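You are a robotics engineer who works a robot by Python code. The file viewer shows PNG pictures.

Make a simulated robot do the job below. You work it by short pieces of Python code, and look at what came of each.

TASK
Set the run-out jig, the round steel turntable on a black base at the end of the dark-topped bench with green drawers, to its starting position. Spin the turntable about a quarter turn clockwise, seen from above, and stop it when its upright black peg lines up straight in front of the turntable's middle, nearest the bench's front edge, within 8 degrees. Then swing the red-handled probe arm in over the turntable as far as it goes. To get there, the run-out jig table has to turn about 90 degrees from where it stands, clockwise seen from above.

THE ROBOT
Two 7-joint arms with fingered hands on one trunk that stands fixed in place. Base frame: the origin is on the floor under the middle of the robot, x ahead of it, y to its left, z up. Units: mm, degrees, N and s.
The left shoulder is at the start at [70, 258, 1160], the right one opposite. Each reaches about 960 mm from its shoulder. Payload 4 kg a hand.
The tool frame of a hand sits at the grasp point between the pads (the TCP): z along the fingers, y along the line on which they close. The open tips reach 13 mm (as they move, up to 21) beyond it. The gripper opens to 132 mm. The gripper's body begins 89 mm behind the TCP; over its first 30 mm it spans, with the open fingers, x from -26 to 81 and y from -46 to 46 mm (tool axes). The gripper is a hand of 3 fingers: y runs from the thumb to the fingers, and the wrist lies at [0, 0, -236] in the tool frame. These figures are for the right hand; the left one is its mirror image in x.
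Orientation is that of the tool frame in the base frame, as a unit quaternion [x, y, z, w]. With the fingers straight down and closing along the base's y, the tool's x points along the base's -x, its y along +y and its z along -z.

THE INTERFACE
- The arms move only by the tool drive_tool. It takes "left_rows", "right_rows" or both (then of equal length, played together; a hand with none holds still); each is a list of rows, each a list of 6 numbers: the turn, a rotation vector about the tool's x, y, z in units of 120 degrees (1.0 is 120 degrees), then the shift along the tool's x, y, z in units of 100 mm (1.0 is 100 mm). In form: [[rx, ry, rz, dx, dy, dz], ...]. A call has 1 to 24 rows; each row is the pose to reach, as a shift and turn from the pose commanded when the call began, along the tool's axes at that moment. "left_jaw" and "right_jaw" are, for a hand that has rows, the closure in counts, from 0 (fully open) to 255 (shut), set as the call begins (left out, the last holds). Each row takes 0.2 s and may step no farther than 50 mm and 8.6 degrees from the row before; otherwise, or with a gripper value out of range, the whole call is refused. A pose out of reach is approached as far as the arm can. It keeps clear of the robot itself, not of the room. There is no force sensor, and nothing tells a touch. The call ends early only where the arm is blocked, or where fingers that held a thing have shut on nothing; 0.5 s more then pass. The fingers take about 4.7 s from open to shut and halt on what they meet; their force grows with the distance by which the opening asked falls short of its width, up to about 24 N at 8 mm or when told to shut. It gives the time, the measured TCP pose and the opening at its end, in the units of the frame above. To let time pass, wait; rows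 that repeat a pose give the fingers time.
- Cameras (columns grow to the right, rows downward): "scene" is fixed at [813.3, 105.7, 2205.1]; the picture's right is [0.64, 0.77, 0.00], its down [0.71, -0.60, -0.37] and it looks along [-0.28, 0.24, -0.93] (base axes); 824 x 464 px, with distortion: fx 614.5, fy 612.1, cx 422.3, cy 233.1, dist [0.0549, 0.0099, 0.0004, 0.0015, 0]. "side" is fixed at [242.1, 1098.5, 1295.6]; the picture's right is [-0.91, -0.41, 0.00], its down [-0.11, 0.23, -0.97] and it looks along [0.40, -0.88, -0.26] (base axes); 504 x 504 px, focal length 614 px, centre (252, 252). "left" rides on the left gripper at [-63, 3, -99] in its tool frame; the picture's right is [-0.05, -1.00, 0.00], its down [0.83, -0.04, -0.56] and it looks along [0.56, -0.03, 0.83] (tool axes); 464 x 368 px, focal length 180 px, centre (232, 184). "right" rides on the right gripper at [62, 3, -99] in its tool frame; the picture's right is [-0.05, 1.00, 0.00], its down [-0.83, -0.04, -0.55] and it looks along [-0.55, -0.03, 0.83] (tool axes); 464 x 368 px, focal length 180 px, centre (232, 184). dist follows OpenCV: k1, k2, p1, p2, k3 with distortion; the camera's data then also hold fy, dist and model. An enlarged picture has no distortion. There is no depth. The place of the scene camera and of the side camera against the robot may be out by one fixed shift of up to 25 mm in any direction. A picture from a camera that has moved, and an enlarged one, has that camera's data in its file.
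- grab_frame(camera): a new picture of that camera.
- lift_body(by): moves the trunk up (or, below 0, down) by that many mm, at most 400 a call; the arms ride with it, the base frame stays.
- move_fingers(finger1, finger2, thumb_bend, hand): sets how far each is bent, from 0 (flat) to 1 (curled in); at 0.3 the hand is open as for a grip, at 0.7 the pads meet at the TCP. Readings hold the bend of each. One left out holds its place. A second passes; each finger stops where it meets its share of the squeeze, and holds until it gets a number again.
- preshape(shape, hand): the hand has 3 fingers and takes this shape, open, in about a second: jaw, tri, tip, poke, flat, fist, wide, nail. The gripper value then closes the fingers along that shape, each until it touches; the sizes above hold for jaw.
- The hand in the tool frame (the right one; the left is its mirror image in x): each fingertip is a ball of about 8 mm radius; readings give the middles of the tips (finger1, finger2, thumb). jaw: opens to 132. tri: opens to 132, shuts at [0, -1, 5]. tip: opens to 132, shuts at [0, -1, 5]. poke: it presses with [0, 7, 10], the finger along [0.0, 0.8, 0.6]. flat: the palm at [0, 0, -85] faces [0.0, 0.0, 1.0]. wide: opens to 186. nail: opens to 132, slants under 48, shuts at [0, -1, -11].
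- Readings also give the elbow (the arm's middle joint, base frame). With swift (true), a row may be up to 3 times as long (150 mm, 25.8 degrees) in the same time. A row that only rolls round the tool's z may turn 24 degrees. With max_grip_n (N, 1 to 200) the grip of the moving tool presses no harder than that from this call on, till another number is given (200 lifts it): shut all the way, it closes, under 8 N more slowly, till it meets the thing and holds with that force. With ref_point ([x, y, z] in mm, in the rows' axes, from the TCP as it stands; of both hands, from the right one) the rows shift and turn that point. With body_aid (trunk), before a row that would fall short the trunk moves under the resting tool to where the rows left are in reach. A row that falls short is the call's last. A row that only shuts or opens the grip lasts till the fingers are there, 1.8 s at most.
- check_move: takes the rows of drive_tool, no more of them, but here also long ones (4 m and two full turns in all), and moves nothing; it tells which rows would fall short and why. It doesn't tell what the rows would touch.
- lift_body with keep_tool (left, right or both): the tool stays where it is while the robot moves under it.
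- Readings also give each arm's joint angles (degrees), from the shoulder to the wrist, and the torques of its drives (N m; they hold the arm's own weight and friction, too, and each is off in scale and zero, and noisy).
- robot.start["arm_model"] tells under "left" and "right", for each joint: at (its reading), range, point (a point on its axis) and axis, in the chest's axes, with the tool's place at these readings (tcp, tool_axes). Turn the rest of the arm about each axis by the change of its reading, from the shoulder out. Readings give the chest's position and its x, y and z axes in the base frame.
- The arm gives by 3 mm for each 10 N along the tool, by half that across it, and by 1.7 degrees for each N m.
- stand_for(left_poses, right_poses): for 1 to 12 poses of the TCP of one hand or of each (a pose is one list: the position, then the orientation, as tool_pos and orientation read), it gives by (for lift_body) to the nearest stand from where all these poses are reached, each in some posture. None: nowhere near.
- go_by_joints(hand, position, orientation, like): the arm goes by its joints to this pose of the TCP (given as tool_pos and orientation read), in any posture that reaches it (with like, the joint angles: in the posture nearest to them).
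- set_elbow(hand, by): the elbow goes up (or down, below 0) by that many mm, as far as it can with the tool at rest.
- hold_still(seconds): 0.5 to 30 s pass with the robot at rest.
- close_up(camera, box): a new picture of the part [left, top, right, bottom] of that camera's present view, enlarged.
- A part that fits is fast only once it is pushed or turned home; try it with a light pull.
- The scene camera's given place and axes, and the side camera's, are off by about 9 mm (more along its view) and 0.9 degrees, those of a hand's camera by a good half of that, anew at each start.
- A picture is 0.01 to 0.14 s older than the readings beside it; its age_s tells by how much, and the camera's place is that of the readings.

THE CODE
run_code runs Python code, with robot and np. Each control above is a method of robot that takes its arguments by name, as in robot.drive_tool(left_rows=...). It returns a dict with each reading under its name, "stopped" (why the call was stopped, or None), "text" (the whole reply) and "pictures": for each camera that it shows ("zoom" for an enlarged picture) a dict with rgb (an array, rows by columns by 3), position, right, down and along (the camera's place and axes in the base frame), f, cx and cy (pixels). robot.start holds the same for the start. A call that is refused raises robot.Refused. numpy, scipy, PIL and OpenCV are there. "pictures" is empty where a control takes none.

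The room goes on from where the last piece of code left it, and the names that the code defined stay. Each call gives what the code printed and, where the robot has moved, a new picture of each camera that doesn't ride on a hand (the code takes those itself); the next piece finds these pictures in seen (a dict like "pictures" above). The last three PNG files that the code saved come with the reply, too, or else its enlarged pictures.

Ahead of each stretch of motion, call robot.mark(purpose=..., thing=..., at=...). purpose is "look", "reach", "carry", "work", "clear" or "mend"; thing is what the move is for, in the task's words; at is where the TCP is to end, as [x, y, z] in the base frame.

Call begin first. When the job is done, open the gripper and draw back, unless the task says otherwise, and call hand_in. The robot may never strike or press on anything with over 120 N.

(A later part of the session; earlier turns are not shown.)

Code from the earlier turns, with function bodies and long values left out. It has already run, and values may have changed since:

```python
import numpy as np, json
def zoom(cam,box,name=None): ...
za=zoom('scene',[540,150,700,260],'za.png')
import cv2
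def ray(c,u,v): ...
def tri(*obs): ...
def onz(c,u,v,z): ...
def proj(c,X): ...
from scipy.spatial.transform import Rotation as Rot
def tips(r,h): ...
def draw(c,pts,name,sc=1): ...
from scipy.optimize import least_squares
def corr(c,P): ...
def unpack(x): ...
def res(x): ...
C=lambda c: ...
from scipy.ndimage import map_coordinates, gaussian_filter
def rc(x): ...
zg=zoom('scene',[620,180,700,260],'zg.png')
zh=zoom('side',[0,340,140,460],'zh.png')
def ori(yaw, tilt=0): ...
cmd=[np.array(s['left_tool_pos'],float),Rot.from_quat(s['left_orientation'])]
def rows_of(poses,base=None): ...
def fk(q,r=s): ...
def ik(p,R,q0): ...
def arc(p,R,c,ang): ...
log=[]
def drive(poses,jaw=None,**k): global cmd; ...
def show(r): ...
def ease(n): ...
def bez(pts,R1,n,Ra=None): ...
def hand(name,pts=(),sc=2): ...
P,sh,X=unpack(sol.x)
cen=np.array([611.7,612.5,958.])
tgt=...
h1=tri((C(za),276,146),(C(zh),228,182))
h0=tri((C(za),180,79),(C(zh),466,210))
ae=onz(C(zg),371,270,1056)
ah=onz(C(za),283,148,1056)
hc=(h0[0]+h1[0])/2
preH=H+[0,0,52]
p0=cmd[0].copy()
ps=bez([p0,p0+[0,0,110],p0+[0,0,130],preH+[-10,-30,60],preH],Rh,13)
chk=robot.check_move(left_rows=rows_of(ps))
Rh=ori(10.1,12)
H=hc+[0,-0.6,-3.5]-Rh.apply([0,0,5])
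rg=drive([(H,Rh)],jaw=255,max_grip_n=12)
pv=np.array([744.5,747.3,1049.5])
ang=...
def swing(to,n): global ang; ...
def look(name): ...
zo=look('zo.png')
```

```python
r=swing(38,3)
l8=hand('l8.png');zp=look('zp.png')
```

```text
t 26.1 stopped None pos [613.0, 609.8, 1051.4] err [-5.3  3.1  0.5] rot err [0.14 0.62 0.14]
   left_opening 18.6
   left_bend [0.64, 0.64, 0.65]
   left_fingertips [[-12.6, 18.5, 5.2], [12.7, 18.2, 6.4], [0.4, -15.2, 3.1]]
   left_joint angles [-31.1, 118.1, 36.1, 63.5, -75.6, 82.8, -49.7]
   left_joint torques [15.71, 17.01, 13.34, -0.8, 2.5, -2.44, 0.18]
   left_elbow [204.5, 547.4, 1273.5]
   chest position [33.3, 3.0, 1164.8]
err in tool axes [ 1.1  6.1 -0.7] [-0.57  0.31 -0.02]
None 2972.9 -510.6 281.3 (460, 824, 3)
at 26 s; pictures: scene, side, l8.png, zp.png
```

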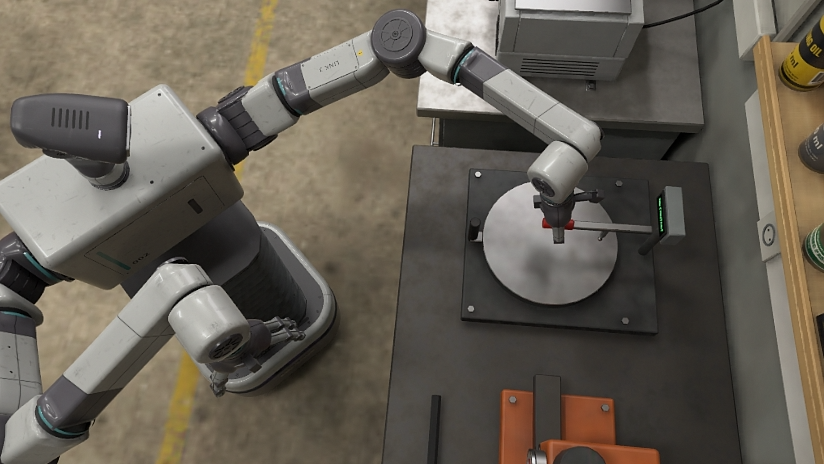

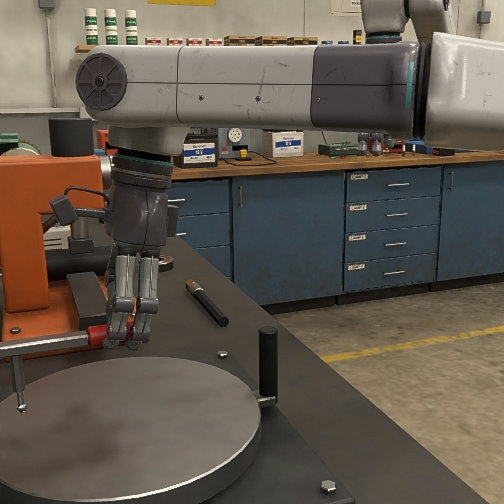

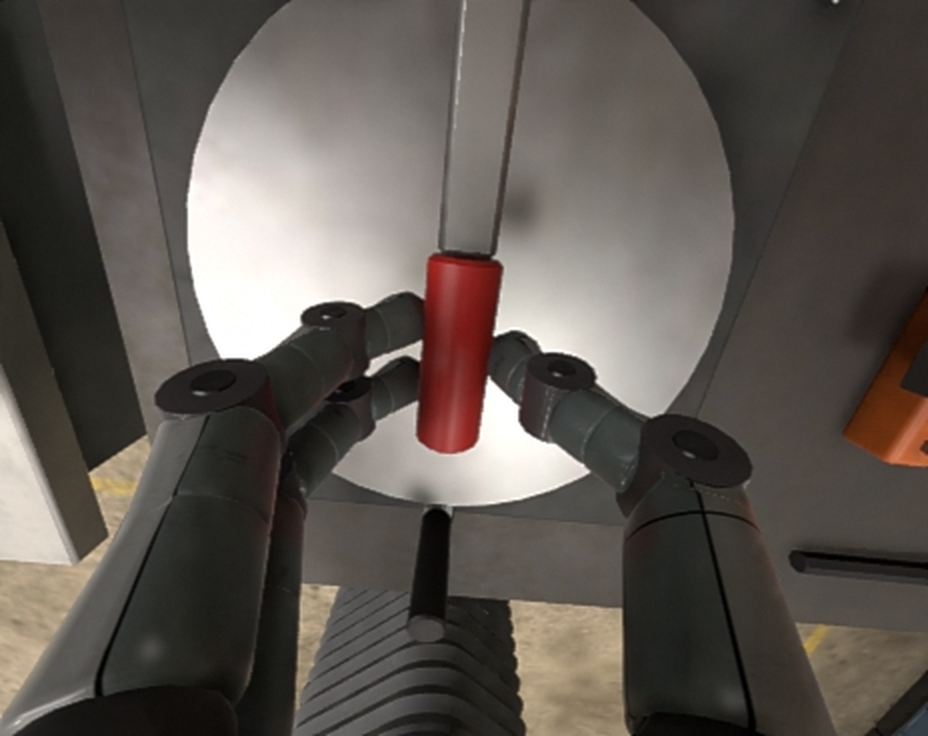

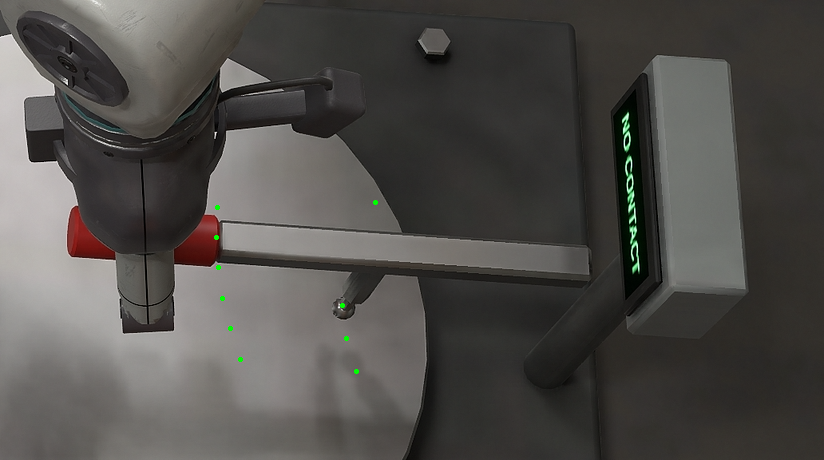

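```python
def edge(z):
    g=gaussian_filter(cv2.cvtColor(z['rgb'],cv2.COLOR_RGB2GRAY).astype(float),1);return g
a,b=edge(zo),edge(zp)
vv,uu=np.mgrid[215:270,235:330]
def f(x):return (map_coordinates(b,[vv+x[0],uu],order=3)*x[1]+x[2]-a[vv,uu]).ravel()
print('shift px',least_squares(f,[0.3,1,0]).x,' (6 px per degree)')
r=log[-1][1];rp=log[-3][1]
t,Rt,pts,axs=fk(np.array(r['left_joint angles']),r)
J=np.array([np.cross(a_,(t-p_)/1000) for p_,a_ in zip(pts,axs)])
F=np.linalg.lstsq(J,np.array(r['left_joint torques'])-np.array(log[-2][1]['left_joint torques']),rcond=None)[0];print('added force in tool axes',Rt.inv().apply(F).round(1))
print('base bolts',proj(C(zp),onz(C(za),410.5,139,935.7)))
```

```text
shift px [-0.02434252  1.00298899  0.49821914]  (6 px per degree)
added force in tool axes [ 0.5 -8.   1.7]
base bolts [434.3451517   40.13717579]
at 26 s; pictures: none, as the robot has not moved
```

```python
pr,Rr=arc(H,Rh,pv,36.3)
end=np.array([520,530,1210.])
robot.mark(purpose='clear',thing='red-handled probe arm',at=end.tolist())
r=drive([(pr,Rr)],jaw=140)
if r['left_opening']>45:
    ps=bez([pr,pr+[-5,-5,100],end],Rr,10)
    chk=robot.check_move(left_rows=rows_of(ps));print(chk['text'])
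    if 'fall short' not in chk['text']: r=drive(ps,jaw=0)
zq=look('zq.png')
zl=zoom('scene',[440,140,720,350]);zl['cam']='scene';draw(C(zl),[tgt,cen,pv],'zl.png')
zn=zoom('side',[0,250,300,450]);zn['cam']='side';draw(C(zn),[tgt],'zn.png',2)
b=edge(zq);print('shift px',least_squares(f,[0.3,1,0]).x)
```

```text
t 27.0 stopped None pos [614.3, 608.6, 1053.7] err [ 0.1 -1.9  2.8] rot err [ 0.09  0.05 -0.07]
   left_opening 28.9
   left_bend [0.61, 0.61, 0.62]
   left_fingertips [[-12.8, 22.7, 5.0], [11.8, 24.1, 4.8], [-0.4, -20.3, 2.9]]
   left_joint angles [-30.1, 117.1, 36.0, 64.4, -76.1, 82.4, -51.5]
   left_joint torques [15.55, 12.83, 10.37, -2.56, 0.68, -0.28, 0.02]
   left_elbow [202.2, 556.6, 1273.4]
   chest position [36.3, 2.5, 1165.7]
None 2972.9 -510.6 281.3 (460, 824, 3)
None 1342.8 72.2 203.9 (460, 824, 3)
None 1031.8 423.4 87.4 (504, 504, 3)
shift px [-0.02392324  0.99681399  1.0795373 ]
at 27 s; pictures: scene, side, zq.png, zl.png, zn.png
```

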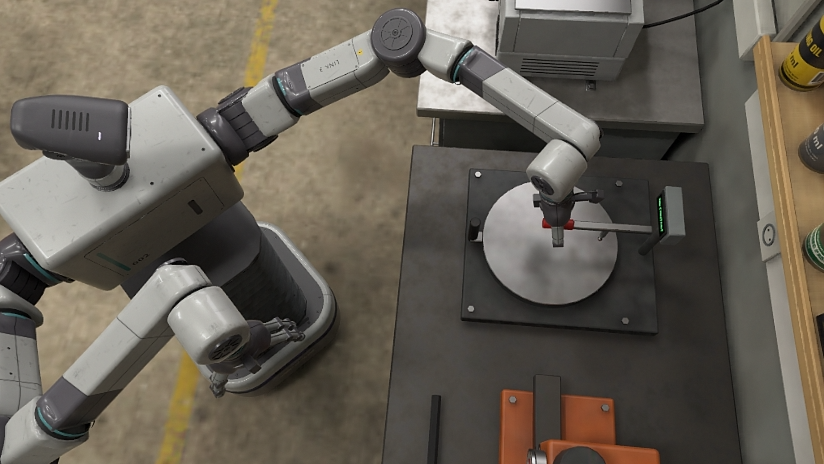

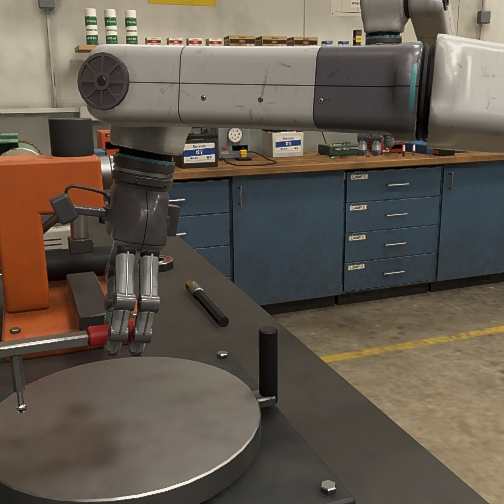

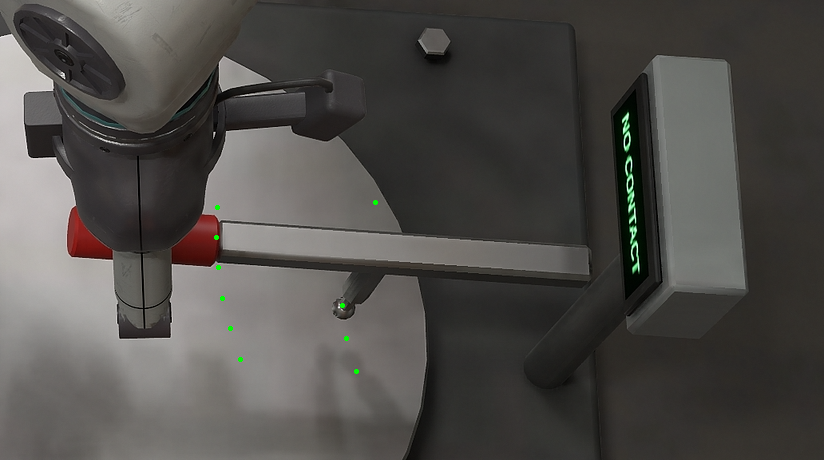

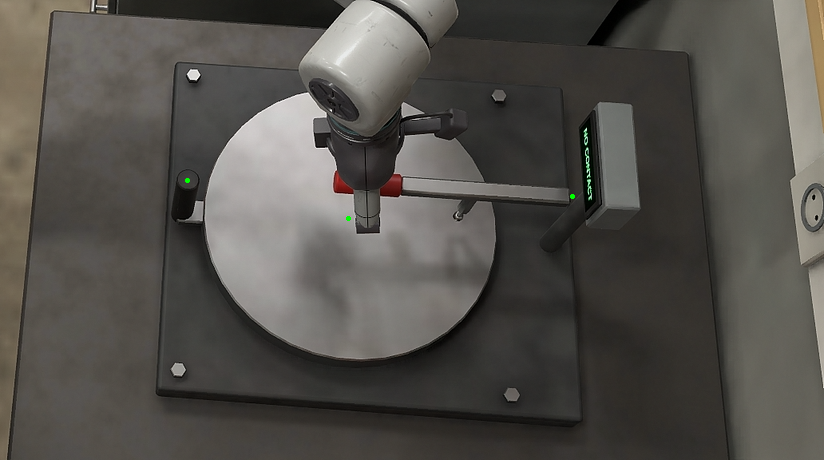

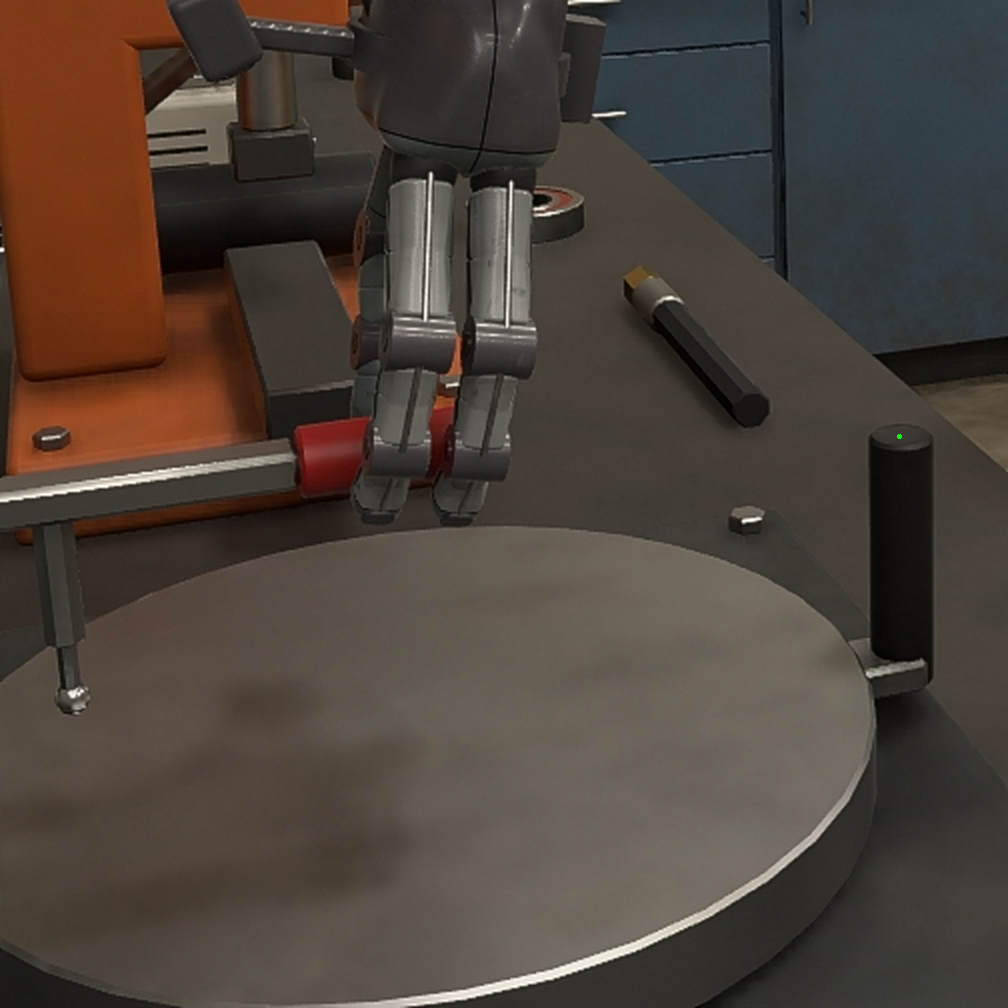

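```python
ps=bez([pr,pr+[-5,-5,100],end],Rr,11)
chk=robot.check_move(left_rows=rows_of(ps));print(chk['text'])
if 'fall short' not in chk['text']: r=drive(ps,jaw=0)
zq=look('zq.png')
zl=zoom('scene',[440,140,720,350]);zl['cam']='scene';draw(C(zl),[tgt,cen,pv],'zl.png')
zn=zoom('side',[0,250,300,450]);zn['cam']='side';draw(C(zn),[tgt],'zn.png',2)
b=edge(zq);print('shift px',least_squares(f,[0.3,1,0]).x)
```

```text
every row is in reach
left fingertips at the last pose, as now bent (base frame): [[501.0, 563.0, 1210.0], [485.0, 546.0, 1205.0], [546.0, 504.0, 1208.0]]
t 29.9 stopped None pos [519.1, 528.1, 1211.3] err [-0.9 -1.9  1.3] rot err [ 0.09  0.05 -0.07]
   left_opening 132.0
   left_bend [0.3, 0.3, 0.26]
   left_fingertips [[-12.0, 74.6, 6.1], [13.0, 74.2, 5.8], [0.5, -76.2, 4.8]]
   left_joint angles [-8.3, 114.0, 41.0, 79.5, -79.8, 105.3, -41.0]
   left_joint torques [11.48, 15.17, 10.58, -1.81, 0.75, -0.21, 0.07]
   left_elbow [142.2, 560.5, 1303.4]
   chest position [34.0, 2.3, 1167.3]
None 2972.9 -510.6 281.3 (460, 824, 3)
None 1342.8 72.2 203.9 (460, 824, 3)
None 1031.8 423.4 87.4 (504, 504, 3)
shift px [ 0.04117268  0.97651635 -1.35548213]
at 30 s; pictures: scene, side, zq.png, zl.png, zn.png
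```

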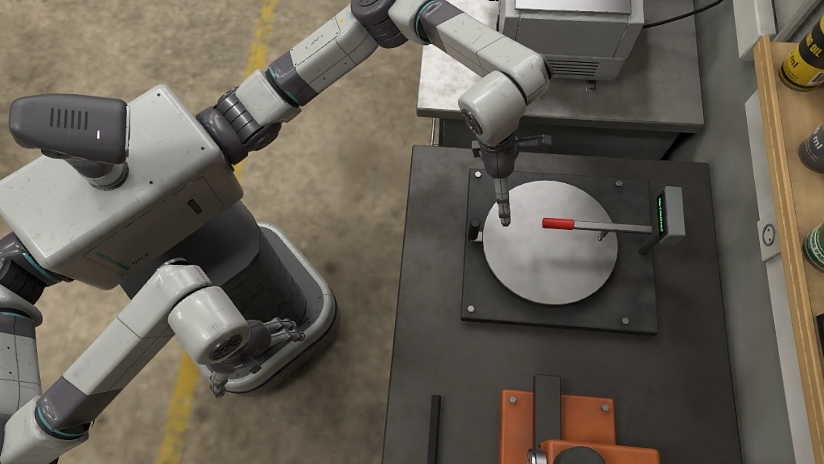

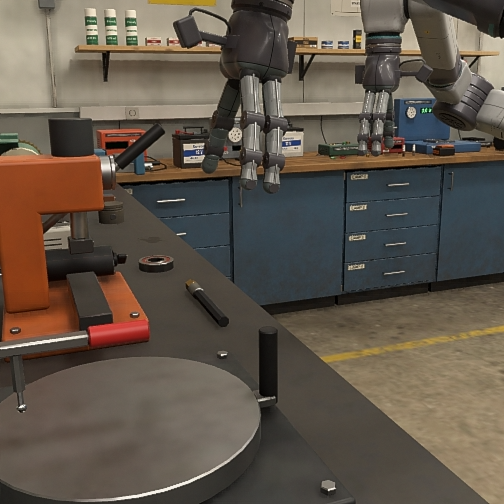

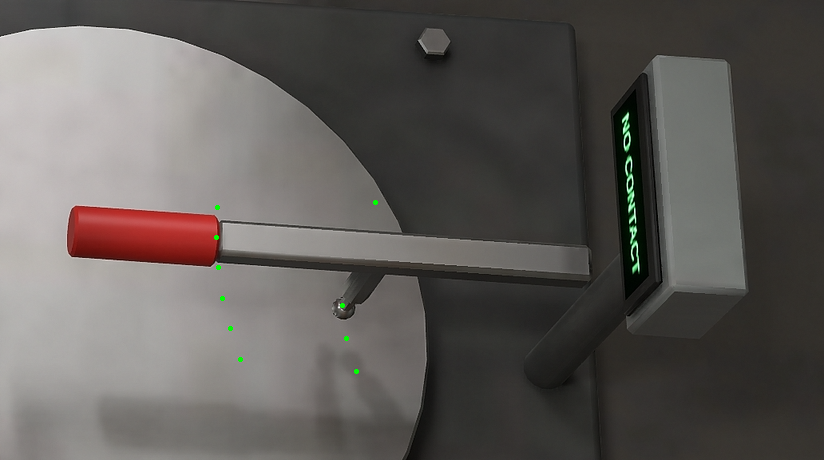

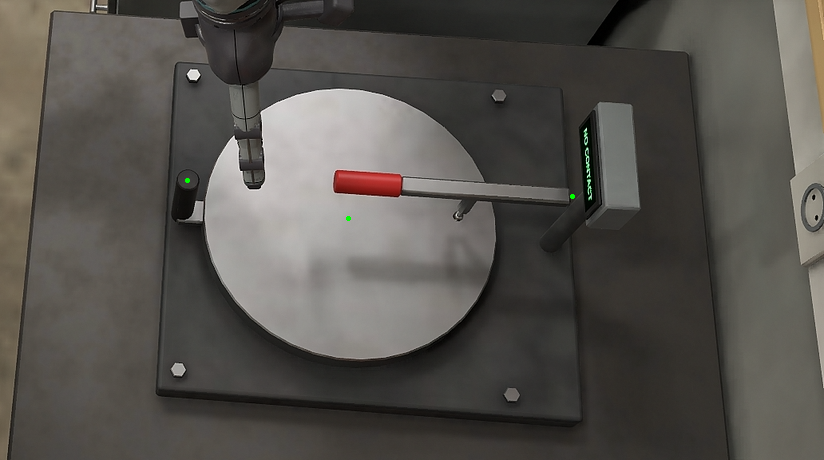

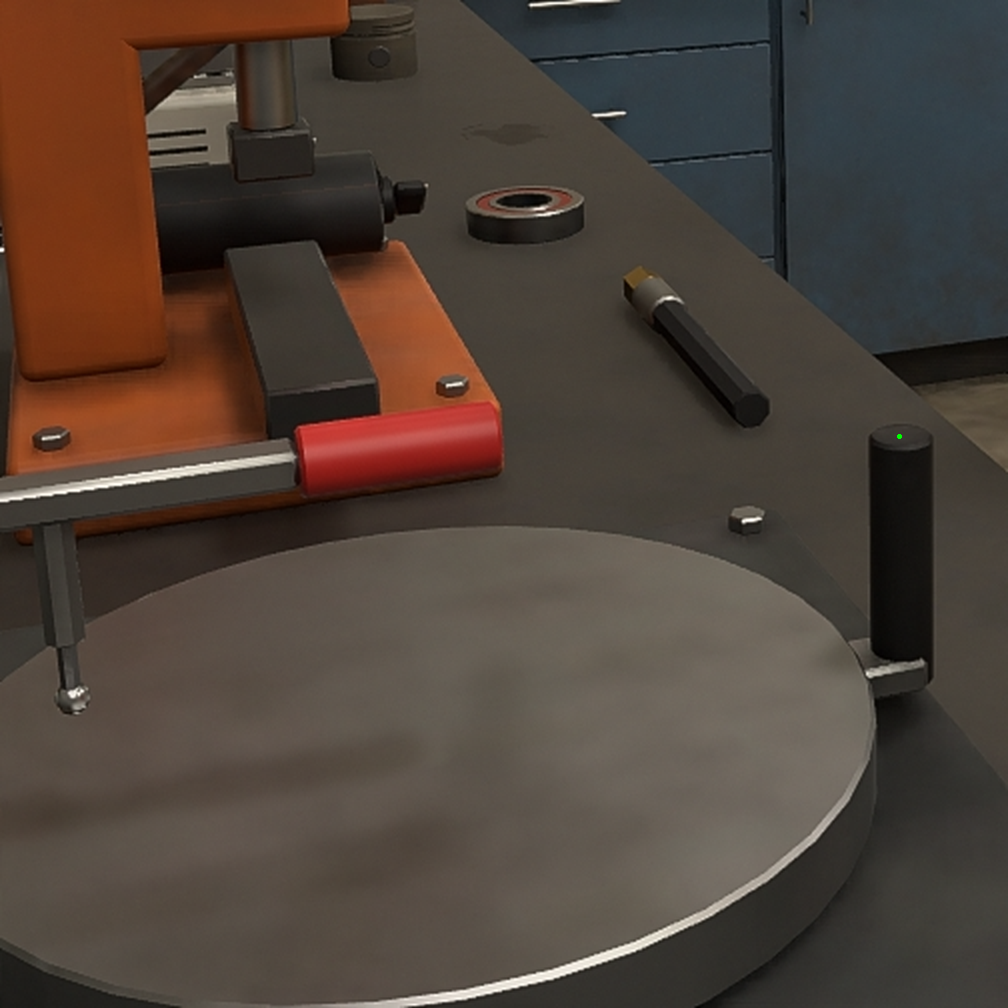

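Request:
hand_in()

```text
Handed in.
```

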